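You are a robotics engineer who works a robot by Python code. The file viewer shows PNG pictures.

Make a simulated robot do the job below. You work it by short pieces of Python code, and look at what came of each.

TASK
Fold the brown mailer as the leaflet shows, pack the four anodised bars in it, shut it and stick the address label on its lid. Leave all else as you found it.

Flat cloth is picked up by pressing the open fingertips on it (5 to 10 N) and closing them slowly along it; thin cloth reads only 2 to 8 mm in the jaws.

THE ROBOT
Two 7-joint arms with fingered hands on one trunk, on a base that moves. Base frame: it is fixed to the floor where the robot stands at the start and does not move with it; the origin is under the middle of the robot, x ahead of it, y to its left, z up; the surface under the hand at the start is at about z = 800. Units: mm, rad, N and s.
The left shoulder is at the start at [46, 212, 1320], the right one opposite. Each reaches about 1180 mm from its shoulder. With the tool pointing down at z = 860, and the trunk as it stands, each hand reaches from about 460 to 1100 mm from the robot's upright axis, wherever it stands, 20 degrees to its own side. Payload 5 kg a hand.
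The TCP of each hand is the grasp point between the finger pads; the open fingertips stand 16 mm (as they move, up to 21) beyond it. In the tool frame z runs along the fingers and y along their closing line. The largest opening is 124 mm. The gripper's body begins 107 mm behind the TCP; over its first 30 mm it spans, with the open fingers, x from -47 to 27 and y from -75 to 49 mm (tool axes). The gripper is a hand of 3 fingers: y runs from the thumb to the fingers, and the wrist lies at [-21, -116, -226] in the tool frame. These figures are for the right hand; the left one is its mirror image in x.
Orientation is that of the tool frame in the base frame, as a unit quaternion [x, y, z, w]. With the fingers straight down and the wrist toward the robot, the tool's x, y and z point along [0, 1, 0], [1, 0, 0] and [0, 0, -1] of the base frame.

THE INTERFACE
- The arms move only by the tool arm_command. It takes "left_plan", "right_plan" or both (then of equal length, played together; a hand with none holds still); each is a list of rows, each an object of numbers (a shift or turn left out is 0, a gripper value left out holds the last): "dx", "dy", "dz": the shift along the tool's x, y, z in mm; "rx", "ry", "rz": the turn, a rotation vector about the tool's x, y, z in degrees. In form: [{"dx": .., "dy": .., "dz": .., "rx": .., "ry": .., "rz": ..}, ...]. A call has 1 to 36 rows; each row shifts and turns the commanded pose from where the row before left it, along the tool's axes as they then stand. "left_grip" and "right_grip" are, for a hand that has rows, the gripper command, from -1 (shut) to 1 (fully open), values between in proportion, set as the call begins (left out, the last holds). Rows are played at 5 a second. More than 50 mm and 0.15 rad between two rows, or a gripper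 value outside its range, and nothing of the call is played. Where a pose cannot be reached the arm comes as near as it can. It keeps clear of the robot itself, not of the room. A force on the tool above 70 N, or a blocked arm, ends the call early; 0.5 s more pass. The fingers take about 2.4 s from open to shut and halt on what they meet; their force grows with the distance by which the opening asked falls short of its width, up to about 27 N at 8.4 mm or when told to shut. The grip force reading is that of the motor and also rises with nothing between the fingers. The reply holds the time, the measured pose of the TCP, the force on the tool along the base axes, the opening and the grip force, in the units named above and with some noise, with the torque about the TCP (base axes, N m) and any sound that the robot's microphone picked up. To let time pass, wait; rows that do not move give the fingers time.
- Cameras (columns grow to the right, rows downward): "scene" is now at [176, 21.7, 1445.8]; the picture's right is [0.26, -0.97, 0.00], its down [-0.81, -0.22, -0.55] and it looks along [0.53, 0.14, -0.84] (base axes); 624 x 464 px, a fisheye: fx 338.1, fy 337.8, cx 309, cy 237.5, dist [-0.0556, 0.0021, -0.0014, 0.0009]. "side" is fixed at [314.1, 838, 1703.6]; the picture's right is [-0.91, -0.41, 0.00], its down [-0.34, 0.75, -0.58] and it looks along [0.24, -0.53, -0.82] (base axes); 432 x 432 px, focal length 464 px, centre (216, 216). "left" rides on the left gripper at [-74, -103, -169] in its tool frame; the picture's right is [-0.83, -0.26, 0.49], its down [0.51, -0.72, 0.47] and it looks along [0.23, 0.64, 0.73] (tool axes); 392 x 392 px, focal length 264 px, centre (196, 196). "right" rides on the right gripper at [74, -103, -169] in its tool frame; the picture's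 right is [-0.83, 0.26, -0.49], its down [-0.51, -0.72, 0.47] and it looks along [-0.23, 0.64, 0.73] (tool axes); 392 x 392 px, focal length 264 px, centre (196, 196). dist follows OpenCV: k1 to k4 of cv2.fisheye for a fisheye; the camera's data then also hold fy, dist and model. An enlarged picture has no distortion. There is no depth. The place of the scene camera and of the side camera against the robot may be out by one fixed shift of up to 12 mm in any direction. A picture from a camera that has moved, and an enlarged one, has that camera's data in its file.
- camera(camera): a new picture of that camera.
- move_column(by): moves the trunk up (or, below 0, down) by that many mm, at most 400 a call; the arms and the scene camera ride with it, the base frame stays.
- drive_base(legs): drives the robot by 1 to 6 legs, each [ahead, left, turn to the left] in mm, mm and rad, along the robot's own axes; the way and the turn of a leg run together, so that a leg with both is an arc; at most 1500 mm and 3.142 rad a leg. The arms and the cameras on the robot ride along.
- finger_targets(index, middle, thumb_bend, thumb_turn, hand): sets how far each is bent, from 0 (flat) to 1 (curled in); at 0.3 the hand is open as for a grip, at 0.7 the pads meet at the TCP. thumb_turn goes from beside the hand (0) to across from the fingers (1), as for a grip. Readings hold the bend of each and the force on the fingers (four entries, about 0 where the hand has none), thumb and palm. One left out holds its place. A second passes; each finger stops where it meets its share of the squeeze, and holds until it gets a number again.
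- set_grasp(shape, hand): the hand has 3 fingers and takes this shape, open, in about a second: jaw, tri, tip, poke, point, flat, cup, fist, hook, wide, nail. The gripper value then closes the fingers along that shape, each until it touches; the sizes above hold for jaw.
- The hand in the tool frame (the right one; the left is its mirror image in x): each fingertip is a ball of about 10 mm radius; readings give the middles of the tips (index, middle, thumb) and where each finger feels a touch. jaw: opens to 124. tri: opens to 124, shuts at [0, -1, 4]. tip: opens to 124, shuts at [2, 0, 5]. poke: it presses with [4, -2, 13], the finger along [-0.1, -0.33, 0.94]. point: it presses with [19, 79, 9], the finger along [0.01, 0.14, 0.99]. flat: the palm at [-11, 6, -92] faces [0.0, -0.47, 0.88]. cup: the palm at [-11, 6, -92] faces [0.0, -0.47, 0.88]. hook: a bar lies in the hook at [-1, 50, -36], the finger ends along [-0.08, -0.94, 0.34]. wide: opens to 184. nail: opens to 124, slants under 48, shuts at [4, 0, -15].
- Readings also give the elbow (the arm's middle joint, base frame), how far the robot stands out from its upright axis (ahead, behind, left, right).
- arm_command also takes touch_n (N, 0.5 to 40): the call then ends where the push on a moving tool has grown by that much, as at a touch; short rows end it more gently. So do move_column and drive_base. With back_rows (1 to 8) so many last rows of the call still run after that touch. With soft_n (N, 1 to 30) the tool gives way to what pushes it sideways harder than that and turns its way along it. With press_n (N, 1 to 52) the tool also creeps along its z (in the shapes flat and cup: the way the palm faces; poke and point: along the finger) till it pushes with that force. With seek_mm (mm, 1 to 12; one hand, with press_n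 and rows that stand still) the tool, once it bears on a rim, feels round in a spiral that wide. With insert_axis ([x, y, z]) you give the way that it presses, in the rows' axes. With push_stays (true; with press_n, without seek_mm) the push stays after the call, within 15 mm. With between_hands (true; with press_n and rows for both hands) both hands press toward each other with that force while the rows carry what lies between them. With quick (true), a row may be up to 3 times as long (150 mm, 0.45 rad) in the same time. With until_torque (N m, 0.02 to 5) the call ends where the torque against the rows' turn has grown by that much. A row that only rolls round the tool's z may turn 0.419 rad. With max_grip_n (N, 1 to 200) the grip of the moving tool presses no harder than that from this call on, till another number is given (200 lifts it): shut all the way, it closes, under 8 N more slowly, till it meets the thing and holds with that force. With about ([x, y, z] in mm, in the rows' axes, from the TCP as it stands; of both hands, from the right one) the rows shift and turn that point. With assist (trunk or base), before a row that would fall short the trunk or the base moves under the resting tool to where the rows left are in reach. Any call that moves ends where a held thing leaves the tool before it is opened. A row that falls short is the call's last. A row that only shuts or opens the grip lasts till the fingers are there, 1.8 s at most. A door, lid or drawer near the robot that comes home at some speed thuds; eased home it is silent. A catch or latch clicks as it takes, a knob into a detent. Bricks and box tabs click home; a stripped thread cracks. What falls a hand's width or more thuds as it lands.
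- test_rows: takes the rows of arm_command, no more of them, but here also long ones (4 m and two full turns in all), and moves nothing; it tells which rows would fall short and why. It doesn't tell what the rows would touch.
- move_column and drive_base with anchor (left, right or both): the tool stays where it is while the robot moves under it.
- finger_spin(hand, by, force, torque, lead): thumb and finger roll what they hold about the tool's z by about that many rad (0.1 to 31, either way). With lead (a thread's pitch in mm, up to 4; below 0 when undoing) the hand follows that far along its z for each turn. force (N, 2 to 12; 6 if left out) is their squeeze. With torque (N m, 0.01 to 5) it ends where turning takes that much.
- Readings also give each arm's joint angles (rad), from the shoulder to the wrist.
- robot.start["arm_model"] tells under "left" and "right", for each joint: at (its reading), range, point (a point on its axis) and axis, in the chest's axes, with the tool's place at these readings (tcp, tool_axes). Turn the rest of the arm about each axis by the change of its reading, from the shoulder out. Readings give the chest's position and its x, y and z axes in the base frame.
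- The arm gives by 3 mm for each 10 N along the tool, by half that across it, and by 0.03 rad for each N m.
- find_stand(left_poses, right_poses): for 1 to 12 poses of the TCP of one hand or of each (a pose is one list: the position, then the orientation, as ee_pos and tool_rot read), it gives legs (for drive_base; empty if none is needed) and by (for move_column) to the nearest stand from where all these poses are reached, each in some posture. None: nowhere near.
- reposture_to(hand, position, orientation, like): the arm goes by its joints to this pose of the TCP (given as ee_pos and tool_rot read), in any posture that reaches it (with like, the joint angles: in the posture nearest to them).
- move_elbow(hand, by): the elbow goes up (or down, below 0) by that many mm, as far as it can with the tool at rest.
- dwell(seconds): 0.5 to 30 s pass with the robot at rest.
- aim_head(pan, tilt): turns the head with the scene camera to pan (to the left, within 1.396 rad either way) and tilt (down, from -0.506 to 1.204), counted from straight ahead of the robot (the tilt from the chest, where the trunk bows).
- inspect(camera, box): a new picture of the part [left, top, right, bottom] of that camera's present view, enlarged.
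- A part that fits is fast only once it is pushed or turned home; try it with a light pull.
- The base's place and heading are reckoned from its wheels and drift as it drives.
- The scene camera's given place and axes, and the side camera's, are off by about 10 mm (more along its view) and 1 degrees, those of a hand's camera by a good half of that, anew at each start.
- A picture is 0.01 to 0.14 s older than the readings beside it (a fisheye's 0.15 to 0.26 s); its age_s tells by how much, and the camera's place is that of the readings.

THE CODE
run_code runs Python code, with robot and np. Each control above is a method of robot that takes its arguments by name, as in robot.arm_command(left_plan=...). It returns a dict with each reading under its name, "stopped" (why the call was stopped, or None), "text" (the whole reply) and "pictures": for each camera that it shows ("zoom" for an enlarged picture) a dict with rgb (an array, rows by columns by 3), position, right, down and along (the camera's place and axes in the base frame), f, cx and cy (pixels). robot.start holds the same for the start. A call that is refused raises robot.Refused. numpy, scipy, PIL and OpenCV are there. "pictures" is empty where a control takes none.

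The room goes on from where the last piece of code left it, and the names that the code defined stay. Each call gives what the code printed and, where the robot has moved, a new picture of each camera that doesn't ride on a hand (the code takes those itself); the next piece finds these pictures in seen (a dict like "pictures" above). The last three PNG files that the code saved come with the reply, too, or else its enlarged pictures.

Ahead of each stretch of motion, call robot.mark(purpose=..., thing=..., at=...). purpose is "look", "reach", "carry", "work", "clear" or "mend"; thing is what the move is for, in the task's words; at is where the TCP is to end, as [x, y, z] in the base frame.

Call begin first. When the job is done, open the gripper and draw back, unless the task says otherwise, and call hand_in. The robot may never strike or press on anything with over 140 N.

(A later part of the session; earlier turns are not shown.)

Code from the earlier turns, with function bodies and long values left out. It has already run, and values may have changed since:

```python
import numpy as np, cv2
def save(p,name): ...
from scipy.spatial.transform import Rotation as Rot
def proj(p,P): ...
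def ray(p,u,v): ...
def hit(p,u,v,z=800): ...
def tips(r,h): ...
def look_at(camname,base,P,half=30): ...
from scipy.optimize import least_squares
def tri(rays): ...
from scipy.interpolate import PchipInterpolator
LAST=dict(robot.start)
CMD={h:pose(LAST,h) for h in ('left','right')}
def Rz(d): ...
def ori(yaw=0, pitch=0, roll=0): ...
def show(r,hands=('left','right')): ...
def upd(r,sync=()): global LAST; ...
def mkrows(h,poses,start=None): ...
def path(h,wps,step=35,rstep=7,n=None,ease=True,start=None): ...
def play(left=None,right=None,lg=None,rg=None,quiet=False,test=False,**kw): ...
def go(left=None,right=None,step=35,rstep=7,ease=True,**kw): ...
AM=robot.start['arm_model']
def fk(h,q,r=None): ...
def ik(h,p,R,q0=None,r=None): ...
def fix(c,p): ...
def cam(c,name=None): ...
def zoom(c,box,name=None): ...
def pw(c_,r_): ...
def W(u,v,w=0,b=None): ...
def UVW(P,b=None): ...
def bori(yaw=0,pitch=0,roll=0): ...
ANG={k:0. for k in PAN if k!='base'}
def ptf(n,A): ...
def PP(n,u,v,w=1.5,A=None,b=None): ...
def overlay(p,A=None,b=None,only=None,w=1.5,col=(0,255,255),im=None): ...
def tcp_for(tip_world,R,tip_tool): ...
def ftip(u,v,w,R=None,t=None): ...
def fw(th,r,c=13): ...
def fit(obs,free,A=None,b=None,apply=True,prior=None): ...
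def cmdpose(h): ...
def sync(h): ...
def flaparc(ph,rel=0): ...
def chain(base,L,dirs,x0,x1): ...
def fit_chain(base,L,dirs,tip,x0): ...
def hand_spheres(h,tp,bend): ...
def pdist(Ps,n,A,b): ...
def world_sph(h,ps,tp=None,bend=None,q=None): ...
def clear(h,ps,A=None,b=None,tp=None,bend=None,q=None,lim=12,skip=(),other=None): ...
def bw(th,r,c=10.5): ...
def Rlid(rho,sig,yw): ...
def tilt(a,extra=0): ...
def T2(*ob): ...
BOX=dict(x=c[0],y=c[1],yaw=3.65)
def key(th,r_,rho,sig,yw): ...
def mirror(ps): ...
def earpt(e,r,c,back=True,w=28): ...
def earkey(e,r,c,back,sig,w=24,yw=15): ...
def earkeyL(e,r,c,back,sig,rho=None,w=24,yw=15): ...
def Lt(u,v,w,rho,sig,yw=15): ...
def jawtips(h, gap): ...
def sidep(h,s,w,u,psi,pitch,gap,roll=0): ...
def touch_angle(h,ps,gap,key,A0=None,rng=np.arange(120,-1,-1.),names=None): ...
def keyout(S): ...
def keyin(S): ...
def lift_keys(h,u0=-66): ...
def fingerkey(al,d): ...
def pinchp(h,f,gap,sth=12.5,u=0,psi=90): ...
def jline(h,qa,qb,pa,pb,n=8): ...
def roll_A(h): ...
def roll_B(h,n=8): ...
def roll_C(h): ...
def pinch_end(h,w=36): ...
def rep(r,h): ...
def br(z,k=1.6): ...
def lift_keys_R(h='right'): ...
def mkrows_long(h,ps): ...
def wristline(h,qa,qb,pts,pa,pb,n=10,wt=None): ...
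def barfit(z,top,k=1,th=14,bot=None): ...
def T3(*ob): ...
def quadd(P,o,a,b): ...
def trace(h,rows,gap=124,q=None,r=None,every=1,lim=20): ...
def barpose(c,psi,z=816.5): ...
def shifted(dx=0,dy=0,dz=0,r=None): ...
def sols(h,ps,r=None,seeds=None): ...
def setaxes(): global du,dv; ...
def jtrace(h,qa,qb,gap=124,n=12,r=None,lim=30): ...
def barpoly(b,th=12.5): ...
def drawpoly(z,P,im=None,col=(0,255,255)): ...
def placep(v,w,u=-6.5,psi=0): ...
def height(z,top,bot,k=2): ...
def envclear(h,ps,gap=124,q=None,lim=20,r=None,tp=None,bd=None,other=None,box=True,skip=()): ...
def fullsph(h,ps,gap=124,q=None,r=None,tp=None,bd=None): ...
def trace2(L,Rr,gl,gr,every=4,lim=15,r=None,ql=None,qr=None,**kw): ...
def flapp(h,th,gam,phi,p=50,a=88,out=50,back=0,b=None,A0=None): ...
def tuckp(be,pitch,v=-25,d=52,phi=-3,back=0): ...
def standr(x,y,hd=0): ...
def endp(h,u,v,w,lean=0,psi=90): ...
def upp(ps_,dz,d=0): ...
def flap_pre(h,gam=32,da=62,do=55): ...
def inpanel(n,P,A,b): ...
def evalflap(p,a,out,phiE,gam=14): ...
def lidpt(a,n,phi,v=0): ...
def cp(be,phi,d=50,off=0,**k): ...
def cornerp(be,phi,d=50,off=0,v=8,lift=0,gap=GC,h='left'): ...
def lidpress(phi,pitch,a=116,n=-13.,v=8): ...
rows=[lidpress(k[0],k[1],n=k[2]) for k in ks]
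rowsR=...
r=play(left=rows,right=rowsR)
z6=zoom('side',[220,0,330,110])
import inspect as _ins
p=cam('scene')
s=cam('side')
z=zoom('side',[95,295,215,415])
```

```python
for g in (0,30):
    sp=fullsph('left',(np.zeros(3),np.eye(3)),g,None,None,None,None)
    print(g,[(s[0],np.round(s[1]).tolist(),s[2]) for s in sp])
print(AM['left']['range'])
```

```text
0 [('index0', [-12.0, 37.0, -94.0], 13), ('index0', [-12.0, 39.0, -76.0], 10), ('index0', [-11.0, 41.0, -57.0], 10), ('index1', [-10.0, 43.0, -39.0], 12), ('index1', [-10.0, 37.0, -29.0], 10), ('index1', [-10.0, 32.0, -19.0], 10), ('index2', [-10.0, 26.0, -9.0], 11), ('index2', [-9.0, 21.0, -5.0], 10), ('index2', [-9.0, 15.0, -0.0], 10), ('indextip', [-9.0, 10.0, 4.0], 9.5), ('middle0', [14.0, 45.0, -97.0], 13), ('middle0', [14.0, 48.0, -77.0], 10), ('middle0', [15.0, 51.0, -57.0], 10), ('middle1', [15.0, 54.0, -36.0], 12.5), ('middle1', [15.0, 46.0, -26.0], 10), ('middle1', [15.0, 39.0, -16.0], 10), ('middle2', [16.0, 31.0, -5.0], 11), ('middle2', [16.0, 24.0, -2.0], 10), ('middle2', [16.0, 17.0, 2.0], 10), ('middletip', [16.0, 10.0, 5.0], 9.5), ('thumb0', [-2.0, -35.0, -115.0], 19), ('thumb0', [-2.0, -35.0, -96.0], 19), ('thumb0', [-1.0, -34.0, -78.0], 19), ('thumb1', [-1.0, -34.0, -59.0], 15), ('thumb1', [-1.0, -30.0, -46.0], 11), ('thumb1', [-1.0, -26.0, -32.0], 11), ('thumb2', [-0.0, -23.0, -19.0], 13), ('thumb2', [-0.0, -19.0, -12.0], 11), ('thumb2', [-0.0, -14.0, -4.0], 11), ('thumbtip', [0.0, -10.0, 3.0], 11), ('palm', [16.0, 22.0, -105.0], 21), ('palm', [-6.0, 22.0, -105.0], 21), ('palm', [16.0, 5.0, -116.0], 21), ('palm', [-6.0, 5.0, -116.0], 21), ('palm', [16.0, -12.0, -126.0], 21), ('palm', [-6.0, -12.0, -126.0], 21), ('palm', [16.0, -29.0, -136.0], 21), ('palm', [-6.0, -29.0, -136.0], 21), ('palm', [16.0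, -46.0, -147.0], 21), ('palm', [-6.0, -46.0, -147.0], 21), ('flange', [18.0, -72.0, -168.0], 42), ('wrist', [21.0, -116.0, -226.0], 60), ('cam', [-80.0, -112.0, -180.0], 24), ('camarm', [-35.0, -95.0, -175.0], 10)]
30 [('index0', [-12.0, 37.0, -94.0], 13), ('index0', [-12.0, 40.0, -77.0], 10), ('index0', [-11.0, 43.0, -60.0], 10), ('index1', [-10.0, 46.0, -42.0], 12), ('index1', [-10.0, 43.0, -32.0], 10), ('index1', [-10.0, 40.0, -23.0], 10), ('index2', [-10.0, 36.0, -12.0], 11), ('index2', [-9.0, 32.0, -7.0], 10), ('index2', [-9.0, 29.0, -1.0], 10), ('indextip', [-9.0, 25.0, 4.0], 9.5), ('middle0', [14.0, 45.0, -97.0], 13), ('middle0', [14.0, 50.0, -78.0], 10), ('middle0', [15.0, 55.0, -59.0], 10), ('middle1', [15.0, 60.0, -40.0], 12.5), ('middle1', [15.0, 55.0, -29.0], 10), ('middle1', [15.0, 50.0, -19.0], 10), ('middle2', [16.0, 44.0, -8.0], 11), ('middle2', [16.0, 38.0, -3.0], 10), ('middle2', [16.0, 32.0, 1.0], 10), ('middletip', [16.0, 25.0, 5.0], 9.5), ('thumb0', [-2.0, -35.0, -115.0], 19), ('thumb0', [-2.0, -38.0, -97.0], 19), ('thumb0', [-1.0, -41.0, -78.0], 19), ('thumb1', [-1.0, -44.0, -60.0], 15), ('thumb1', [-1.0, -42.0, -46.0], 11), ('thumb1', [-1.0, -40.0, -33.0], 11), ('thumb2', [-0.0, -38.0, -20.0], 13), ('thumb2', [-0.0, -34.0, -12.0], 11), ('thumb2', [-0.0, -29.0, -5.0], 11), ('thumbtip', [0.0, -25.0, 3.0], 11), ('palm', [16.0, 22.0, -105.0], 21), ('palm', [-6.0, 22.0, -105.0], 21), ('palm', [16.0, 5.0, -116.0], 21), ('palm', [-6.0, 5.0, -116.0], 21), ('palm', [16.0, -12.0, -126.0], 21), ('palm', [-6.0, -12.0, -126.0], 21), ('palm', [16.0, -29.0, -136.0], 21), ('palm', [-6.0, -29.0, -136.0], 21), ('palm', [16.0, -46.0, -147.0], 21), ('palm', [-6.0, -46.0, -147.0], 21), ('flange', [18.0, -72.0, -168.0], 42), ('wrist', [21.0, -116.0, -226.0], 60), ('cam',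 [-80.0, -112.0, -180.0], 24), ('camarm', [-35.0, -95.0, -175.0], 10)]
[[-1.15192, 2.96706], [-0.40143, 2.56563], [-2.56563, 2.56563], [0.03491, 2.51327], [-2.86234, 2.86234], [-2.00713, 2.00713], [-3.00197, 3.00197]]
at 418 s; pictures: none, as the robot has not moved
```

```python
LN=np.array([468.7,632.3,873.]);lyaw=-11
ld=Rz(lyaw)@np.array([1,0,0.])
for pit in (90,78):
  for (x,y,hd) in ((34,-50,5.2),(34,50,5.2),(34,150,5.2),(0,150,5.2),(0,250,0)):
    rr=standr(x,y,hd)
    ps=(LN+8*ld,ori(lyaw,pit))
    q,e,pts=ik('left',*ps,q0=[.6,.6,-1,1.6,0.1,0,1.2],r=rr)
    print(pit,(x,y,hd),q.round(2),round(e),'elb',pts[3].round(),'wr',round(np.linalg.norm(pts[5]-pts[1])),envclear('left',ps,40,q,20,rr))
print('place')
for pit in (73,62):
  for (x,y,hd) in ((34,-338,5.2),(34,-250,5.2),(0,-300,5.2),(34,-150,5.2)):
    rr=standr(x,y,hd)
    ps=(W(-48,-19.5,82+33),bori(0,pit))
    q,e,pts=ik('left',*ps,q0=[.6,.6,-1,1.6,0.1,0,1.2],r=rr)
    print(pit,(x,y,hd),q.round(2),round(e),'elb',pts[3].round(),'wr',round(np.linalg.norm(pts[5]-pts[1])),envclear('left',ps,0,q,20,rr))
```

```text
90 (34, -50, 5.2) [-0.02  0.73  0.19  1.2   0.3   1.3   0.66] 0 elb [-60. 479. 976.] wr 799 ['disp-thumbtip 12', 'table-thumb2 18']
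90 (34, 50, 5.2) [-0.1   0.59  0.25  1.45  0.2   1.16  0.59] 0 elb [-102.  522.  947.] wr 736 ['disp-thumbtip 12', 'table-thumb2 18']
90 (34, 150, 5.2) [-0.15  0.47  0.22  1.64  0.13  1.06  0.5 ] 0 elb [-130.  569.  927.] wr 682 ['disp-thumbtip 12', 'table-thumb2 18']
90 (0, 150, 5.2) [-0.09  0.49  0.18  1.6   0.14  1.03  0.49] 0 elb [-136.  578.  919.] wr 693 ['disp-thumbtip 12', 'table-thumb2 18']
90 (0, 250, 0) [-0.18  0.33  0.21  1.75  0.08  0.97  0.39] 0 elb [-151.  622.  909.] wr 645 ['disp-thumbtip 12', 'table-thumb2 18']
78 (34, -50, 5.2) [-0.14  0.76  0.3   1.35  0.18  1.06  0.73] 0 elb [-98. 485. 998.] wr 763 ['disp-thumbtip 18']
78 (34, 50, 5.2) [-0.2   0.61  0.33  1.59  0.09  0.92  0.68] 0 elb [-136.  531.  969.] wr 696 ['disp-thumbtip 18']
78 (34, 150, 5.2) [-0.24  0.49  0.28  1.77  0.03  0.81  0.6 ] 0 elb [-162.  578.  948.] wr 639 ['disp-thumbtip 18']
78 (0, 150, 5.2) [-0.17  0.51  0.24  1.74  0.04  0.78  0.58] 0 elb [-168.  588.  939.] wr 649 ['disp-thumbtip 18']
78 (0, 250, 0) [-0.26  0.34  0.26  1.89 -0.02  0.71  0.5 ] 0 elb [-180.  628.  927.] wr 598 ['disp-thumbtip 18']
place
73 (34, -338, 5.2) [ 0.45  0.45 -1.09  1.99 -1.62 -1.15  1.66] 0 elb [108.  59. 878.] wr 563 ['front-thumb2 6', 'lid-thumb2 6', 'tuck-thumb2 8']
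73 (34, -250, 5.2) [ 0.5   0.29 -1.19  1.89 -1.63 -1.21  1.59] 0 elb [139.  76. 859.] wr 599 ['front-thumb2 6', 'lid-thumb2 6', 'tuck-thumb2 8']
73 (0, -300, 5.2) [ 0.52  0.36 -1.12  1.9  -1.59 -1.15  1.64] 0 elb [111.  61. 870.] wr 595 ['front-thumb2 6', 'lid-thumb2 6', 'tuck-thumb2 8']
73 (34, -150, 5.2) [ 0.57  0.11 -1.29  1.73 -1.64 -1.29  1.55] 0 elb [177.  93. 854.] wr 652 ['front-thumb2 6', 'lid-thumb2 6', 'tuck-thumb2 8']
62 (34, -338, 5.2) [ 0.32  0.37 -0.92  2.09 -1.41 -0.99  1.42] 0 elb [ 58.  21. 861.] wr 524 ['front-thumb2 10', 'lid-thumb2 12', 'tuck-thumb2 13']
62 (34, -250, 5.2) [ 0.39  0.23 -1.05  1.99 -1.45 -1.08  1.38] 0 elb [ 94.  45. 846.] wr 562 ['front-thumb2 10', 'lid-thumb2 12', 'tuck-thumb2 13']
62 (0, -300, 5.2) [ 0.4   0.29 -0.95  2.   -1.38 -1.    1.4 ] 0 elb [ 65.  25. 853.] wr 557 ['front-thumb2 10', 'lid-thumb2 12', 'tuck-thumb2 13']
62 (34, -150, 5.2) [ 0.47  0.07 -1.17  1.83 -1.48 -1.19  1.36] 0 elb [137.  70. 845.] wr 619 ['front-thumb2 10', 'lid-thumb2 12', 'tuck-thumb2 13']
at 418 s; pictures: none, as the robot has not moved
```

```python
sync('left')
p0,R0l=CMD['left']
tgt=(p0+[-25,30,70],bori(0,18))
robot.mark(purpose='clear',thing='brown mailer lid',at=tgt[0].tolist())
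r=go(left=[(p0+[0,0,22],R0l),tgt],step=22,rstep=5)
print([l for l in r['text'].split('\n') if not l.startswith(('left','right','trunk','robot x','stands','chest','head','time'))])
s=cam('side');p=cam('scene')
z=look_at('side',s,W(0,0,50),48);save(z['rgb'],'a.png')
l=cam('left');save(l['rgb'],'b.png')
rr_=cam('right');save(rr_['rgb'],'c.png')
```

```text
t=419.5 stopped: None
  left [ 539.8 -259.6  963.4] F [0.4, -0.4, -0.6] gap 52.8 ff [0.0, 0.1, 0.0, 0.0, 0.0, 0.0] tips [[574.6, -264.5, 968.7], [571.9, -240.7, 969.5], [505.3, -263.7, 948.9]]
[]
at 419 s; pictures: scene, side, a.png, b.png, c.png
```

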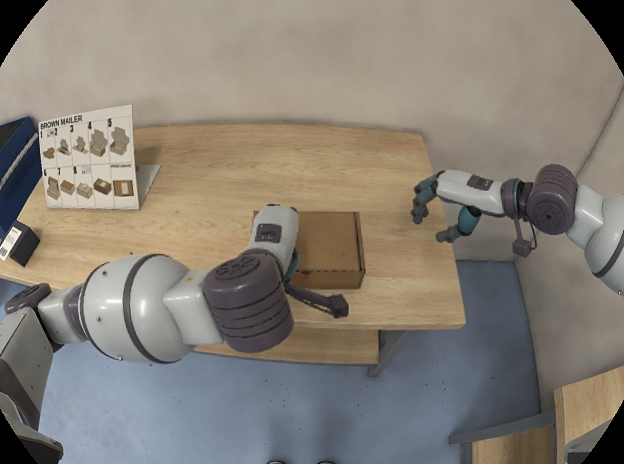

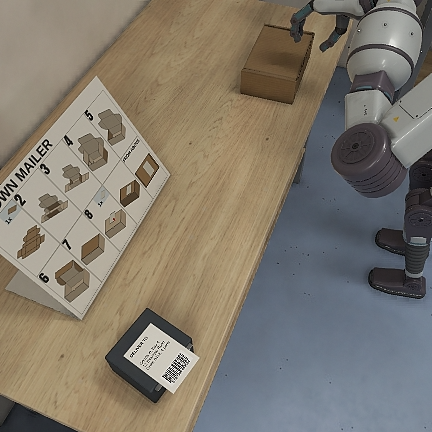

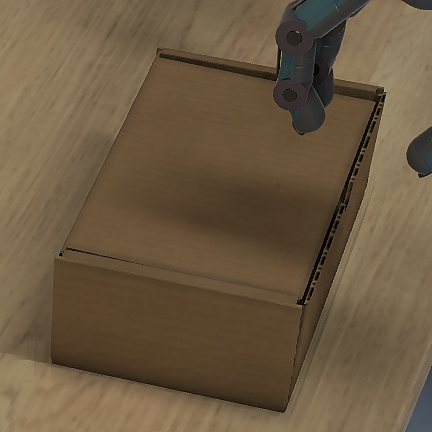

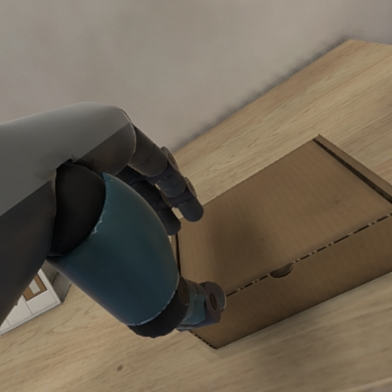

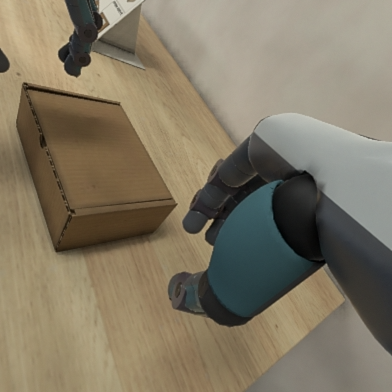

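```python
z=zoom('right',[0,70,190,260]);save(z['rgb'],'a.png')
z2=zoom('left',[170,120,392,342]);save(z2['rgb'],'b.png')
# travel pose: pre-grasp relative to future stand
stand=(34,60,5.2)
bx_,by_,bh=LAST['robot x, y, heading']
pre=(LN+(8-75)*ld+[0,0,10],ori(lyaw,86))
trav=(pre[0]-[stand[0]-bx_,stand[1]-by_,0],pre[1])
print(trav[0])
rows=path('left',[trav],step=38,rstep=7)
print(len(rows))
q=trace('left',rows,50,every=2)
print(robot.test_rows(left_plan=mkrows('left',rows))['text'])
```

```text
[403.03 246.88 883.  ]
16
0 [ 535. -246.  961.] [ 1.   0.7 -1.3  2.5 -0.1 -1.7  1.3] err 0 wr 364 elb [ 280.  186. 1030.] []
1 [ 527. -216.  956.] [ 1.   0.8 -1.3  2.5 -0.2 -1.6  1.4] err 13 wr 363 elb [ 250.  217. 1044.] []
2 [ 518. -181.  951.] [ 0.9  0.9 -1.3  2.5 -0.4 -1.5  1.4] err 23 wr 363 elb [ 202.  254. 1063.] []
3 [ 509. -146.  945.] [ 0.8  1.1 -1.3  2.5 -0.5 -1.3  1.6] err 23 wr 363 elb [ 152.  287. 1093.] []
4 [ 499. -112.  940.] [ 0.8  1.2 -1.3  2.5 -0.7 -1.2  1.7] err 14 wr 363 elb [ 112.  313. 1132.] []
6 [481. -42. 929.] [ 0.7  1.4 -1.4  2.4 -1.1 -1.1  2. ] err 0 wr 387 elb [  62.  340. 1202.] []
8 [462.  28. 918.] [ 0.6  1.5 -1.4  2.3 -1.4 -1.2  2.4] err 0 wr 449 elb [  40.  348. 1241.] []
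10 [443.  97. 907.] [ 0.6  1.5 -1.5  2.1 -1.7 -1.3  2.7] err 0 wr 523 elb [  33.  349. 1251.] []
12 [425. 167. 896.] [ 0.6  1.5 -1.5  1.9 -1.8 -1.5  2.9] err 0 wr 605 elb [  34.  347. 1239.] []
14 [407. 231. 885.] [ 1.3  1.4 -2.4  1.6 -1.7 -1.9  3. ] err 0 wr 682 elb [ 100.  343. 1228.] []
15 [403. 247. 883.] [ 1.4  1.3 -2.5  1.6 -1.7 -2.   3. ] err 7 wr 697 elb [ 118.  340. 1223.] []
left hand would fall short: row 2, 3, 4, 5, 6, 7, 8, 9, 10, 11, 12, 13, 14, 15, 16 (row 2: joint 4 at its end (1 is at the shoulder); short by 11.0 mm and 0.017 rad; another posture of the arm reaches the last pose; with assist the robot looks for a place from which the rows are in reach)
left fingertips at the last pose, as now bent (base frame): [[409.0, 238.0, 917.0], [413.0, 261.0, 917.0], [403.0, 247.0, 846.0]]
at 419 s; pictures: scene, side, a.png, b.png
```

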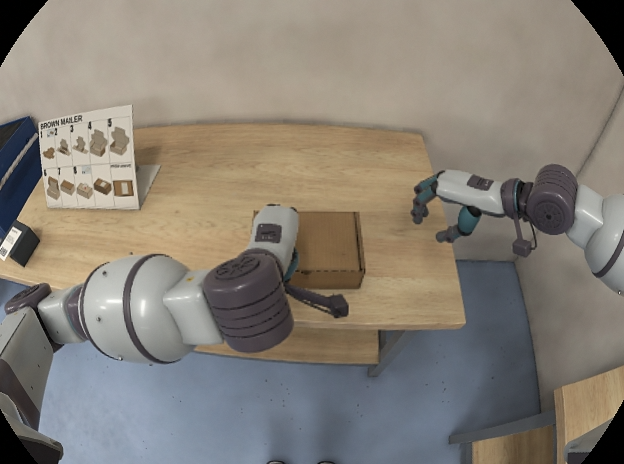

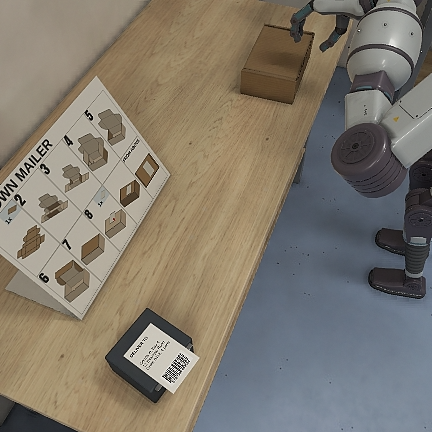

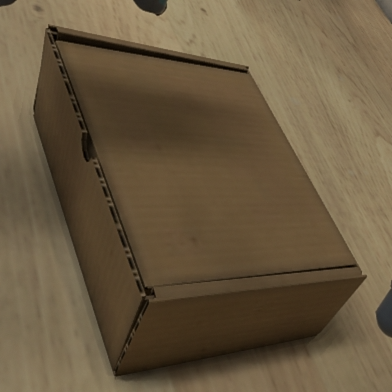

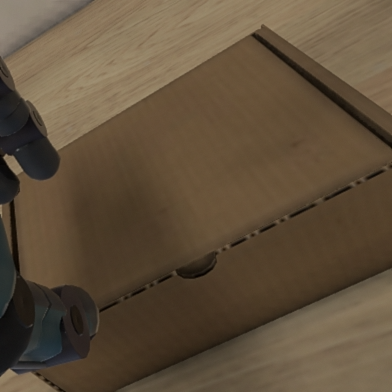

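```python
for (x,y,hd) in ((34,-120,5.2),(34,-80,5.2),(20,-50,5.2),(10,0,5.2)):
    rr=standr(x,y,hd);print((x,y,hd))
    ps=(LN+8*ld,ori(lyaw,88))
    q,e,pts=ik('left',*ps,q0=[0.1,.7,0,1.3,0.3,1.3,.6],r=rr)
    print('  grasp',q.round(2),round(e),'elb',pts[3].round(),'wr',round(np.linalg.norm(pts[5]-pts[1])),envclear('left',ps,40,q,20,rr))
    ps=(W(-48,-19.5,82+33),bori(0,73))
    q,e,pts=ik('left',*ps,q0=[.7,.3,-1.3,1.7,1.5,1.3,-1.5],r=rr)
    print('  place',q.round(2),round(e),'elb',pts[3].round(),'wr',round(np.linalg.norm(pts[5]-pts[1])),envclear('left',ps,0,q,20,rr))
gp=list(LN+8*ld)+list(Rot.from_matrix(ori(lyaw,88)).as_quat())
pp_=list(W(-48,-19.5,115))+list(Rot.from_matrix(bori(0,73)).as_quat())
rp=list(W(40,-19.5,100))+list(Rot.from_matrix(bori(70,12)).as_quat())
f=robot.find_stand(left_poses=[[float(x) for x in gp],[float(x) for x in pp_]],right_poses=[[float(x) for x in rp]]);print(f['text'])
```

```text
(34, -120, 5.2)
  grasp [0.08 0.84 0.1  1.   0.36 1.38 0.72] 0 elb [ -23.  446. 1002.] wr 842 ['disp-thumbtip 13', 'table-thumb2 19']
  place [ 0.62  0.06 -1.34  1.67  1.53  1.35 -1.6 ] 0 elb [199. 101. 860.] wr 671 ['front-thumb2 6', 'lid-thumb2 6', 'tuck-thumb2 8']
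(34, -80, 5.2)
  grasp [-0.    0.81  0.13  1.14  0.36  1.32  0.65] 0 elb [-50. 474. 998.] wr 814 ['disp-thumbtip 13', 'table-thumb2 19']
  place [ 0.62 -0.02 -1.36  1.59  1.51  1.36 -1.6 ] 0 elb [203. 102. 862.] wr 696 ['front-thumb2 6', 'lid-thumb2 6', 'tuck-thumb2 8']
(20, -50, 5.2)
  grasp [-0.01  0.79  0.13  1.21  0.36  1.26  0.61] 0 elb [-69. 495. 990.] wr 797 ['disp-thumbtip 13', 'table-thumb2 19']
  place [ 0.64 -0.08 -1.35  1.5   1.52  1.36 -1.58] 0 elb [200. 101. 869.] wr 721 ['front-thumb2 6', 'lid-thumb2 6', 'tuck-thumb2 8']
(10, 0, 5.2)
  grasp [-0.05  0.74  0.13  1.34  0.35  1.19  0.55] 0 elb [-95. 529. 980.] wr 767 ['disp-thumbtip 13', 'table-thumb2 19']
  place [ 0.66 -0.19 -1.36  1.36  1.51  1.37 -1.55] 0 elb [199. 101. 882.] wr 760 ['front-thumb2 6', 'lid-thumb2 6', 'tuck-thumb2 8']
legs: [[0.0, 150.0, 0.0]]
by: -300.0
at 419 s; pictures: scene, side
```

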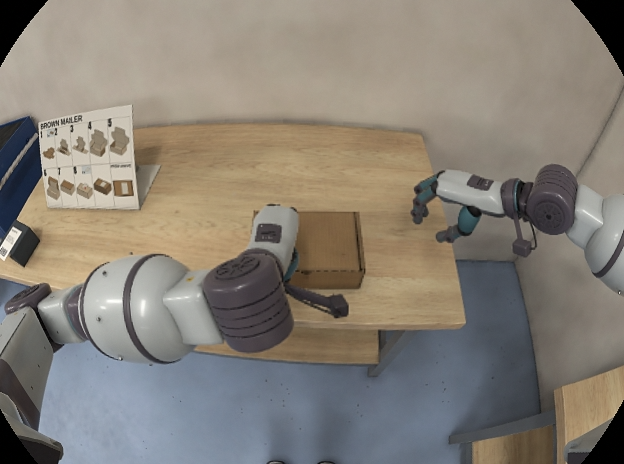

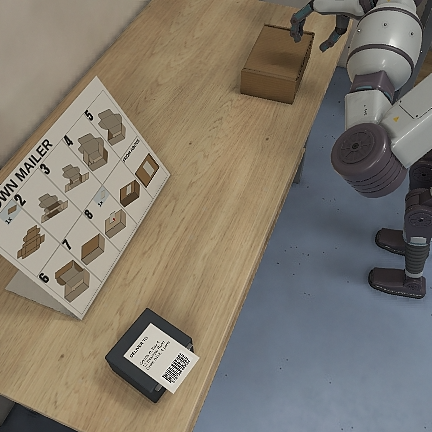

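```python
stand=(34,-55,5.2);rr=standr(*stand)
q0=np.array(LAST['left_joint angles'])
pre=(LN+(8-70)*ld+[0,0,25],ori(lyaw,84))
q1,e,pts=ik('left',*pre,q0=[0.0,.75,0.1,1.3,0.3,1.25,.6],r=rr);print(q1.round(2),e)
for nm,r_ in (('after drive',rr),('before drive',LAST)):
    print(nm)
    for t in np.linspace(0,1,11):
        q=q0+(q1-q0)*t
        p_,R_,pts=fk('left',q,r_)
        print(' ',round(t,1),p_.round(),'z',R_[:,2].round(2),'wrist',pts[5].round(),'elb',pts[3].round(),envclear('left',(p_,R_),50,q,70,r_))
```

```text
[-0.28  0.81  0.32  1.35  0.36  1.24  0.66] 0.002015114247457584
after drive
  0.0 [539.  23. 965.] z [ 0.31  0.03 -0.95] wrist [ 358.   26. 1144.] elb [ 299.  449. 1024.] []
  0.1 [584.   9. 936.] z [ 0.3  -0.11 -0.95] wrist [ 405.   50. 1112.] elb [259. 452. 998.] []
  0.2 [625.  16. 909.] z [ 0.32 -0.24 -0.92] wrist [ 444.   89. 1073.] elb [216. 456. 978.] []
  0.3 [659.  46. 884.] z [ 0.36 -0.35 -0.86] wrist [ 473.  143. 1028.] elb [171. 460. 964.] ['table-thumbtip 57']
  0.4 [682.  97. 862.] z [ 0.43 -0.43 -0.79] wrist [485. 209. 978.] elb [124. 465. 956.] ['table-thumbtip 32']
  0.5 [690. 170. 843.] z [ 0.53 -0.47 -0.71] wrist [480. 286. 928.] elb [ 78. 469. 954.] ['leaflet-middletip 30', 'foot-middletip 43', 'table-thumbtip 10']
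  0.6 [678. 259. 830.] z [ 0.64 -0.47 -0.61] wrist [455. 370. 880.] elb [ 31. 474. 958.] ['leaflet-middletip 35', 'foot-middletip 40', 'table-thumbtip -7']
  0.7 [644. 359. 826.] z [ 0.75 -0.44 -0.5 ] wrist [410. 458. 841.] elb [-14. 479. 968.] ['leaflet-middletip 66', 'foot-middletip 66', 'table-thumb2 -12']
  0.8 [586. 462. 835.] z [ 0.85 -0.36 -0.38] wrist [347. 546. 813.] elb [-57. 484. 985.] ['disp-palm 25', 'table-thumb2 -10']
  0.9 [506. 560. 859.] z [ 0.93 -0.27 -0.25] wrist [269. 631. 801.] elb [ -97.  489. 1006.] ['disp-thumb2 -1', 'table-thumb2 7']
  1.0 [408. 644. 898.] z [ 0.98 -0.19 -0.1 ] wrist [180. 710. 806.] elb [-134.  494. 1033.] ['table-thumbtip 64']
before drive
  0.0 [ 539. -260.  965.] z [ 0.31  0.03 -0.95] wrist [ 358. -257. 1144.] elb [ 299.  166. 1024.] []
  0.1 [ 584. -274.  936.] z [ 0.3  -0.11 -0.95] wrist [ 405. -233. 1112.] elb [259. 169. 998.] ['front-thumbtip 31', 'lid-thumbtip 34', 'tuck-thumbtip 35']
  0.2 [ 625. -267.  909.] z [ 0.32 -0.24 -0.92] wrist [ 444. -194. 1073.] elb [216. 173. 978.] ['front-thumb2 25', 'back-middletip 49', 'lid-thumbtip 3', 'tuck-thumb2 20', 'flapL-thumb2 66', 'spL-thumb2 69', 'inL-thumb2 68']
  0.3 [ 659. -237.  884.] z [ 0.36 -0.35 -0.86] wrist [ 473. -140. 1028.] elb [171. 177. 964.] ['table-thumbtip 57', 'base-thumbtip 54', 'front-thumb1 40', 'back-middletip 5', 'lid-thumb2 -11', 'tuck-thumb1 34', 'earFL-thumb1 39', 'earBL-middle2 43', 'flapL-thumb2 30', 'outL-thumb1 37', 'spL-thumb1 32', 'inL-thumb1 32']
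  0.4 [ 682. -186.  862.] z [ 0.43 -0.43 -0.79] wrist [486. -74. 978.] elb [124. 182. 956.] ['table-thumbtip 32', 'base-thumbtip 29', 'front-thumb0 54', 'back-indextip -4', 'lid-index2 -3', 'tuck-thumb1 49', 'earFL-thumb1 -1', 'earBL-thumb2 -12', 'flapL-thumb2 -11', 'outL-thumb1 -11', 'spL-thumb1 -2', 'inL-thumb2 -13']
  0.5 [ 690. -113.  843.] z [ 0.53 -0.47 -0.71] wrist [480.   3. 928.] elb [ 78. 186. 954.] ['table-thumbtip 10', 'base-thumbtip 46', 'back-indextip 42', 'lid-indextip 52', 'earFL-thumb2 60', 'earBL-indextip 41', 'flapL-indextip 50', 'outL-indextip 40', 'spL-indextip 46', 'inL-thumbtip 46']
  0.6 [678. -24. 830.] z [ 0.64 -0.47 -0.61] wrist [455.  87. 880.] elb [ 31. 191. 958.] ['table-thumbtip -7']
  0.7 [644.  76. 826.] z [ 0.75 -0.44 -0.5 ] wrist [410. 175. 841.] elb [-14. 196. 968.] ['table-thumb2 -12']
  0.8 [586. 179. 835.] z [ 0.85 -0.36 -0.38] wrist [347. 263. 813.] elb [-57. 201. 985.] ['table-thumb2 -10']
  0.9 [506. 277. 859.] z [ 0.93 -0.27 -0.25] wrist [269. 348. 801.] elb [ -97.  206. 1006.] ['table-thumb2 7']
  1.0 [408. 361. 898.] z [ 0.98 -0.19 -0.1 ] wrist [180. 427. 806.] elb [-134.  211. 1033.] ['table-thumbtip 70']
at 419 s; pictures: none, as the robot has not moved
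```

```python
robot.mark(purpose='reach',thing='address label',at=[477,631,873])
r=robot.drive_base(legs=[[0,280,0]]);upd(r);sync('left');sync('right')
print(r['stopped'],r['robot x, y, heading']);show(r,['left','right'])
print(r['left_joint angles'],r['right_joint angles'])
```

```text
None [5.6, -69.0, 0.09]
t=422.7 stopped: None
  left [515.6  13.3 964.1] F [0.9, 0.4, 0.0] gap 52.8 ff [0.0, 0.1, 0.0, 0.1, 0.0, 0.1] tips [[550.4, 8.2, 969.3], [547.8, 32.0, 970.2], [481.1, 9.4, 949.6]]
  right [ 586.7 -255.1  990.8] F [0.5, 0.3, 0.2] gap 34.9 ff [0.0, 0.0, 0.0, 0.1, 0.0, 0.0] tips [[598.2, -228.7, 991.5], [615.0, -243.7, 991.1], [569.7, -276.3, 981.1]]
[1.047, 0.66, -1.257, 2.468, -0.049, -1.777, 1.318] [1.349, 1.395, -1.292, 2.238, 1.25, -0.564, 0.108]
at 423 s; pictures: scene, side
```

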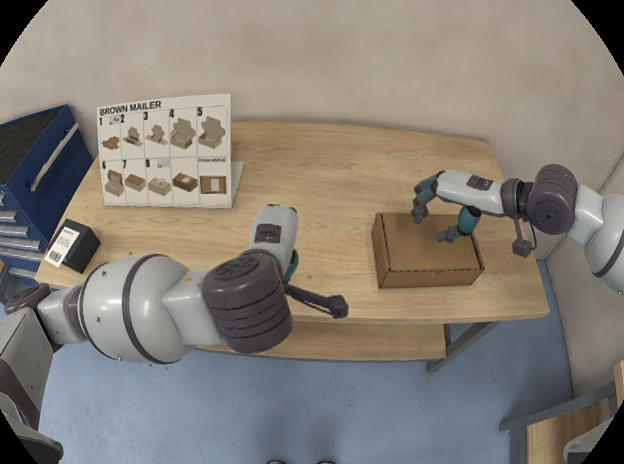

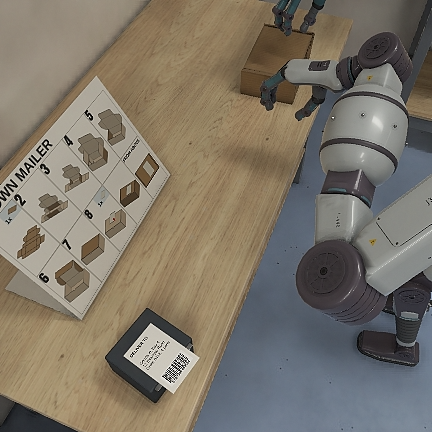

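```python
p=cam('scene');s=cam('side')
zl=look_at('scene',p,LN+57*ld,38);save(zl['rgb'],'a.png')
zs=look_at('side',s,LN+57*ld,48);save(zs['rgb'],'b.png')
za=zoom('scene',[194,160,234,200]);save(za['rgb'],'c.png')
print(zl['rgb'].shape,zs['rgb'].shape,za['rgb'].shape)
Lc=np.array([(587.8,648.3,873),(573.9,573.7,873),(461.8,595.2,873),(475.6,669.5,873)])
print(proj(zl,Lc).round(1));print(proj(zs,Lc).round(1))
```

```text
(624, 624, 3) (432, 432, 3) (624, 624, 3)
[[389.2 216. ]
 [499.8 245.9]
 [334.6 414.6]
 [216.6 379.1]]
[[ 45.2 213.4]
 [166.6  65. ]
 [388.5 220.4]
 [271.8 382.6]]
at 423 s; pictures: a.png, b.png, c.png
```

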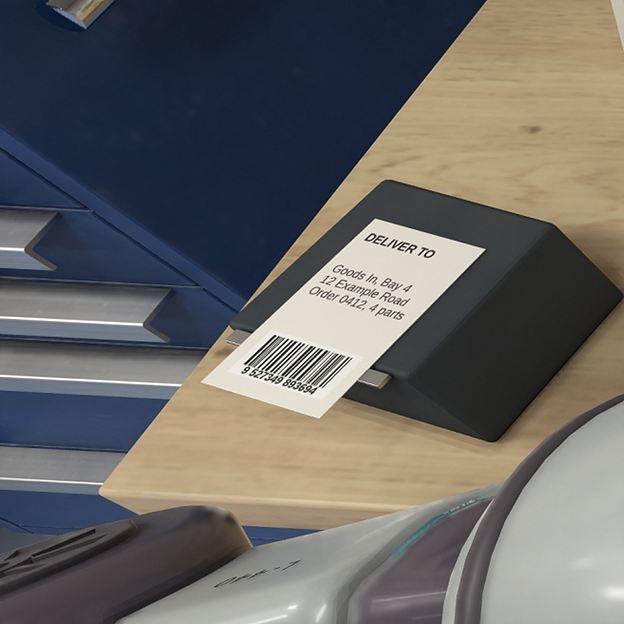

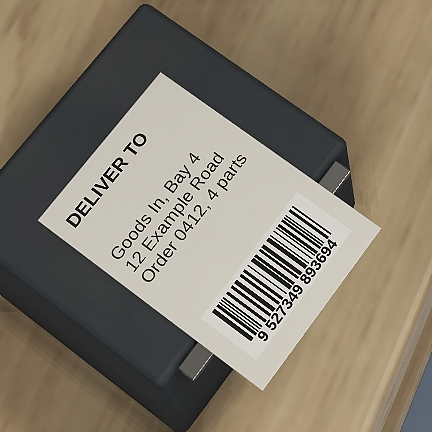

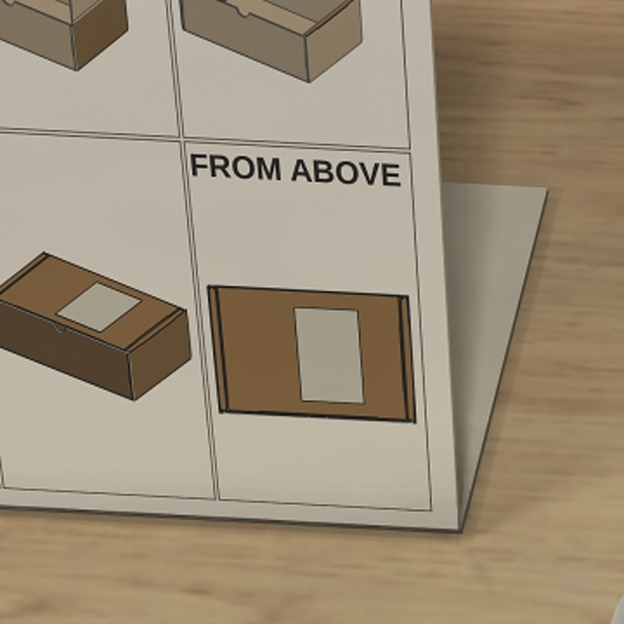

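```python
import cv2
H=cv2.getPerspectiveTransform(np.float32([(207,285),(409,295),(416,423),(220,412)]),np.float32([(79,119),(79,-119),(-79,-119),(-79,119)]))
c=cv2.perspectiveTransform(np.float32([[(293,307),(358,310),(364,404),(301,401)]]),H)[0];print(c.round(1),c.mean(0))
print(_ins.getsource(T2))
sc=[(374,219),(485,249),(319,418),(201,382)];sd=[(38,221),(161,72),(382,228),(264,391)]
for a,b in zip(sc,sd):
    print(T2((zl,*a),(zs,*b)), hit(zl,*a,873).round(1),hit(zs,*b,873).round(1))
```

```text
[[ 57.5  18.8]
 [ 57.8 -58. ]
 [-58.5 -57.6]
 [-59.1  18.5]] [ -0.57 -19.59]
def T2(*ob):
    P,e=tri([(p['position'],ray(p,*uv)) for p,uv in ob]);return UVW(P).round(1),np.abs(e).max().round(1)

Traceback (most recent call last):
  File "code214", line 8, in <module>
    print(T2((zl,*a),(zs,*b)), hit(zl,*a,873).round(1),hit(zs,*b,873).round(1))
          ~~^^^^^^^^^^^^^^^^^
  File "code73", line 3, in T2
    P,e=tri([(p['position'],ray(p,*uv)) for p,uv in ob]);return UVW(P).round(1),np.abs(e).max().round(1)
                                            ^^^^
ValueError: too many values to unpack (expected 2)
at 423 s; pictures: none, as the robot has not moved
```

```python
def T2w(*ob):
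    P,e=tri([(p_['position'],ray(p_,*uv)) for p_,uv in ob]);return P,np.abs(e).max()
for a,b in zip(sc,sd):
    P,e=T2w((zl,a),(zs,b));print(P.round(1),round(e,1), hit(zl,*a,873).round(1),hit(zs,*b,873).round(1))
# check both cameras against the left fingertips
zt=look_at('side',s,tips(LAST,'left')[0]*.5+tips(LAST,'left')[2]*.5,45)
im=zt['rgb'].copy()
for t in tips(LAST,'left'):
    u,v=proj(zt,t)[0];cv2.circle(im,(int(u),int(v)),int(10*zt['f']/np.linalg.norm(t-zt['position'])),(255,0,0),1)
save(im,'a.png')
zt2=look_at('scene',p,tips(LAST,'right')[0]*.5+tips(LAST,'right')[2]*.5+[0,0,-40],75)
im=overlay(zt2,only=['lid','front','outL','outR'])
im=np.array(im)
for t in tips(LAST,'right'):
    u,v=proj(zt2,t)[0];cv2.circle(im,(int(u),int(v)),int(10*zt2['f']/np.linalg.norm(t-zt2['position'])),(255,0,0),1)
save(im,'b.png')
```

```text
[585.8 653.2 875.3] 2.1 [584.8 655.6 873. ] [588.8 652.1 873. ]
[571.8 578.6 875.3] 1.8 [571.  580.8 873. ] [574.5 577.3 873. ]
[460.5 600.  874.8] 1.9 [459.1 601.9 873. ] [462.8 598.9 873. ]
[474.4 674.2 874.9] 2.0 [473.1 676.4 873. ] [476.9 673.4 873. ]
at 423 s; pictures: a.png, b.png
```

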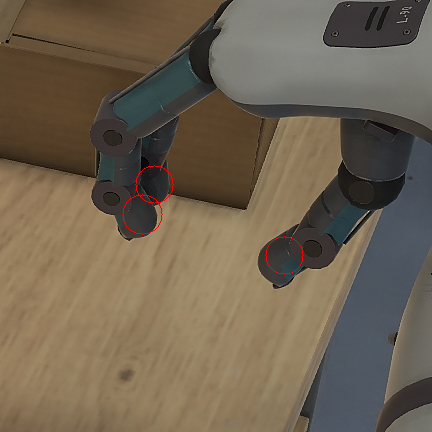

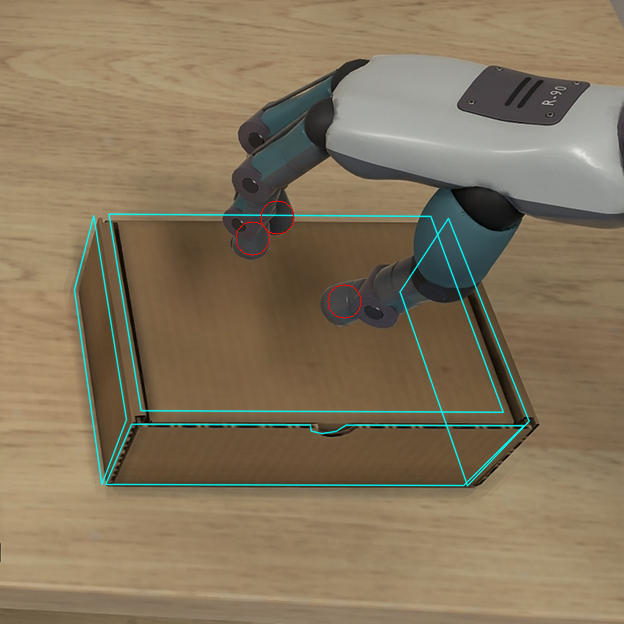

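```python
LN=np.array([466.5,637.8,874.]);lyaw=-10.7;ld=Rz(lyaw)@np.array([1,0,0.]);ln_=Rz(lyaw)@np.array([0,1,0.])
pre=(LN-55*ld+[0,0,6],ori(lyaw,86))
q0=np.array(LAST['left_joint angles'])
q1,e,pts=ik('left',*pre,q0=[0.0,.75,0.1,1.3,0.3,1.25,.6]);print(q1.round(2),e)
N=22
ts=np.linspace(0,1,N+1)
des=PchipInterpolator([0,.35,.7,1],[CMD['left'][0],[500,230,985],[420,480,960],pre[0]])(ts)
rg=np.array(AM['left']['range'])
def res(x):
    Q=np.vstack([q0,x.reshape(-1,7),q1]);out=[]
    F=[fk('left',q) for q in Q]
    out+=[0.6*(F[i][0]-des[i]) for i in range(1,N)]
    out+=[300*(Q[i+1]-Q[i]) for i in range(N)]
    out+=[900*(Q[i+1]-2*Q[i]+Q[i-1]) for i in range(1,N)]
    out+=[900*Rot.from_matrix(F[i][1].T@F[i+1][1]).as_rotvec() for i in range(N)]
    return np.concatenate(out)
x0=np.array([q0+(q1-q0)*t for t in ts[1:-1]]).ravel()
import time;t0=time.time()
sol=least_squares(res,x0,bounds=(np.tile(rg[:,0]+.03,N-1),np.tile(rg[:,1]-.03,N-1)),max_nfev=12)
print(time.time()-t0)
Q=np.vstack([q0,sol.x.reshape(-1,7),q1]);F=[fk('left',q) for q in Q]
for i,(q,f_) in enumerate(zip(Q,F)):
    print(i,f_[0].round(),q.round(2),'z',f_[1][:,2].round(2),'x',f_[1][:,0].round(2),'elb',f_[2][3].round(),round(np.degrees(Rot.from_matrix(F[max(i-1,0)][1].T@f_[1]).magnitude()),1),envclear('left',f_[:2],50,q,50))
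```

```text
[-0.15  0.81  0.23  1.24  0.36  1.29  0.66] 0.0006901028027334115
17.00699472427368
0 [515.  14. 963.] [ 1.05  0.66 -1.26  2.47 -0.05 -1.78  1.32] z [ 0.31  0.03 -0.95] x [-0.1  1.   0. ] elb [ 276.  440. 1023.] 0.0 []
1 [527.  39. 965.] [ 0.91  0.71 -1.1   2.47 -0.09 -1.65  1.23] z [ 0.34  0.   -0.94] x [-0.08  1.   -0.03] elb [ 227.  457. 1003.] 2.8 []
2 [536.  66. 966.] [ 0.76  0.75 -0.95  2.48 -0.12 -1.52  1.15] z [ 0.39 -0.01 -0.92] x [-0.06  1.   -0.04] elb [177. 469. 989.] 2.9 []
3 [541.  93. 967.] [ 0.62  0.77 -0.79  2.48 -0.15 -1.39  1.08] z [ 0.43 -0.03 -0.9 ] x [-0.05  1.   -0.05] elb [128. 477. 978.] 3.0 []
4 [544. 121. 967.] [ 0.47  0.79 -0.64  2.48 -0.16 -1.25  1.03] z [ 0.48 -0.04 -0.88] x [-0.03  1.   -0.06] elb [ 80. 481. 972.] 3.0 []
5 [543. 148. 969.] [ 0.33  0.79 -0.48  2.48 -0.16 -1.11  0.98] z [ 0.52 -0.05 -0.85] x [-0.01  1.   -0.07] elb [ 33. 481. 969.] 3.2 []
6 [539. 175. 971.] [ 0.19  0.79 -0.34  2.48 -0.16 -0.97  0.94] z [ 0.57 -0.06 -0.82] x [ 0.    1.   -0.07] elb [-12. 479. 969.] 3.3 []
7 [533. 203. 974.] [ 0.07  0.77 -0.19  2.47 -0.15 -0.82  0.9 ] z [ 0.61 -0.07 -0.79] x [ 0.02  1.   -0.07] elb [-55. 474. 973.] 3.3 []
8 [526. 232. 975.] [-0.05  0.75 -0.06  2.45 -0.12 -0.67  0.87] z [ 0.65 -0.08 -0.75] x [ 0.03  1.   -0.08] elb [-94. 467. 979.] 3.2 []
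9 [518. 263. 975.] [-0.15  0.73  0.06  2.42 -0.1  -0.51  0.85] z [ 0.69 -0.09 -0.71] x [ 0.05  1.   -0.08] elb [-130.  460.  987.] 3.2 []
10 [508. 296. 974.] [-0.24  0.71  0.17  2.38 -0.07 -0.35  0.83] z [ 0.73 -0.1  -0.67] x [ 0.06  1.   -0.07] elb [-160.  451.  995.] 3.2 []
11 [497. 330. 971.] [-0.31  0.69  0.26  2.33 -0.03 -0.2   0.81] z [ 0.77 -0.1  -0.63] x [ 0.08  0.99 -0.07] elb [-186.  444. 1005.] 3.2 []
12 [484. 364. 967.] [-0.36  0.67  0.34  2.27  0.   -0.04  0.79] z [ 0.8  -0.11 -0.59] x [ 0.09  0.99 -0.07] elb [-205.  437. 1013.] 3.3 []
13 [472. 399. 963.] [-0.4   0.66  0.4   2.2   0.04  0.11  0.77] z [ 0.83 -0.12 -0.54] x [ 0.1   0.99 -0.07] elb [-218.  434. 1020.] 3.3 []
14 [460. 433. 958.] [-0.42  0.65  0.44  2.12  0.08  0.26  0.76] z [ 0.86 -0.13 -0.49] x [ 0.11  0.99 -0.06] elb [-226.  432. 1026.] 3.4 []
15 [449. 466. 952.] [-0.43  0.66  0.46  2.03  0.11  0.4   0.74] z [ 0.89 -0.14 -0.44] x [ 0.13  0.99 -0.06] elb [-227.  434. 1028.] 3.4 []
16 [441. 497. 944.] [-0.42  0.67  0.47  1.93  0.15  0.54  0.72] z [ 0.91 -0.15 -0.39] x [ 0.14  0.99 -0.05] elb [-222.  439. 1029.] 3.4 []
17 [434. 527. 935.] [-0.4   0.69  0.46  1.82  0.19  0.67  0.71] z [ 0.93 -0.16 -0.33] x [ 0.15  0.99 -0.04] elb [-212.  446. 1028.] 3.4 []
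18 [430. 555. 925.] [-0.36  0.71  0.43  1.71  0.22  0.8   0.69] z [ 0.95 -0.16 -0.28] x [ 0.16  0.99 -0.04] elb [-198.  455. 1025.] 3.3 []
19 [426. 581. 913.] [-0.32  0.73  0.4   1.6   0.25  0.92  0.68] z [ 0.96 -0.17 -0.23] x [ 0.17  0.99 -0.03] elb [-181.  464. 1022.] 3.2 []
20 [423. 605. 901.] [-0.27  0.76  0.35  1.48  0.29  1.05  0.67] z [ 0.97 -0.18 -0.17] x [ 0.18  0.98 -0.02] elb [-161.  473. 1018.] 3.2 []
21 [419. 627. 890.] [-0.21  0.78  0.29  1.36  0.33  1.17  0.66] z [ 0.98 -0.18 -0.12] x [ 0.18  0.98 -0.01] elb [-140.  482. 1015.] 3.1 []
22 [412. 648. 880.] [-0.15  0.81  0.23  1.24  0.36  1.29  0.66] z [ 0.98 -0.19 -0.07] x [ 0.19  0.98 -0.  ] elb [-118.  490. 1012.] 3.0 ['table-thumbtip 46']
at 423 s; pictures: none, as the robot has not moved
```

```python
wps=[(F[i][0],F[i][1]) for i in (4,8,12,16,19)]+[pre]
rows=path('left',wps,step=36,rstep=6)
print(len(rows))
t=robot.test_rows(left_plan=mkrows('left',rows));print(t['text'])
```

```text
21
every row is in reach
left fingertips at the last pose, as now bent (base frame): [[418.0, 639.0, 915.0], [423.0, 663.0, 915.0], [413.0, 648.0, 843.0]]
at 423 s; pictures: scene, side
```

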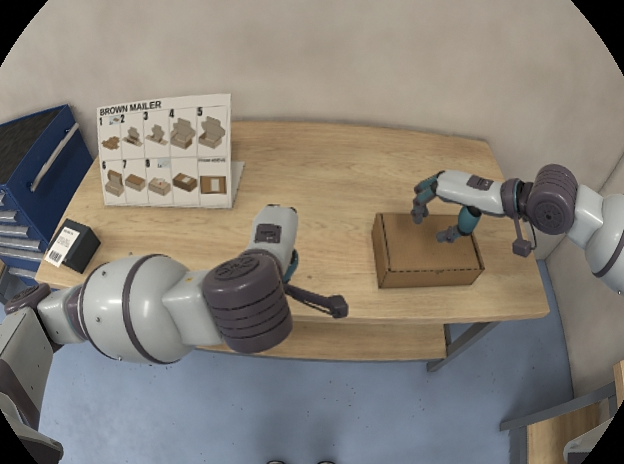

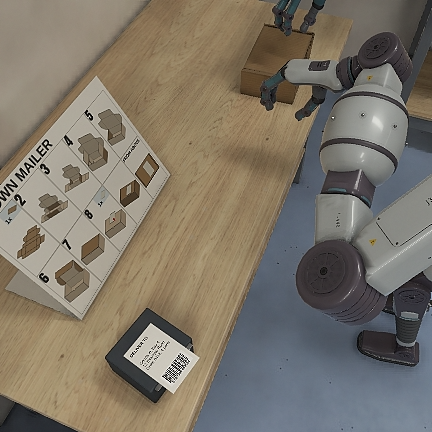

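```python
grasp=(LN+8*ld,ori(lyaw,88))
place=(W(-48,-19.5,82+60),bori(0,73))
seq=[rows[i] for i in (3,6,9,12,15,18,20)]+[grasp,(grasp[0]+[0,0,60],grasp[1]),(np.array([500,300,950.]),ori(-5,82)),(np.array([550,0,950.]),ori(0,78)),place,(place[0]-[0,0,28],place[1])]
print(robot.test_rows(left_plan=mkrows_long('left',seq))['text'])
```

```text
left hand would fall short: row 11 (row 11: the arm would meet the robot's body; short by 64.0 mm and 0.017 rad; another posture of the arm reaches the last pose; with assist the robot looks for a place from which the rows are in reach)
left fingertips at the last pose, as now bent (base frame): [[605.0, -323.0, 946.0], [602.0, -299.0, 946.0], [581.0, -317.0, 878.0]]
at 423 s; pictures: scene, side
```

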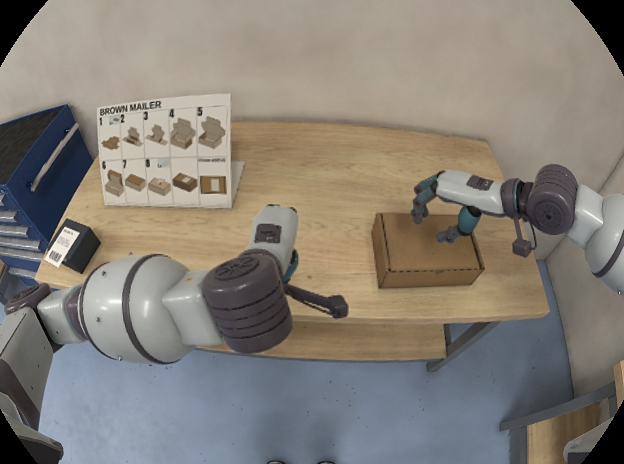

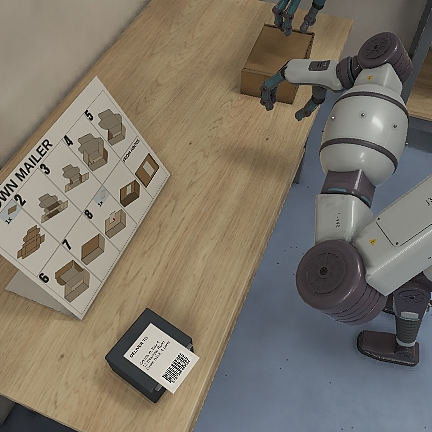

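```python
robot.mark(purpose='reach',thing='address label',at=grasp[0].tolist())
r=play(left=rows,lg=-0.45)
print(r['left_joint angles'],r['left_elbow'],r['chest position'])
s=cam('side');p=cam('scene');l=cam('left');save(l['rgb'],'a.png')
zs=look_at('side',s,LN,60);save(zs['rgb'],'b.png')
zl=look_at('scene',p,LN,45);save(zl['rgb'],'c.png')
```

```text
t=429.4 stopped: None
  left [411.4 649.6 880.8] F [0.4, 0.0, -0.2] gap 35.8 ff [0.1, 0.0, 0.1, 0.1, 0.1, 0.1] tips [[416.4, 640.1, 906.6], [421.0, 663.8, 907.2], [412.1, 648.6, 852.6]]
[-0.061, 0.625, 0.466, 1.243, 0.021, 1.246, 0.869] [-109.1, 436.6, 953.8] [31.0, -60.5, 1322.6]
at 429 s; pictures: scene, side, a.png, b.png, c.png
```

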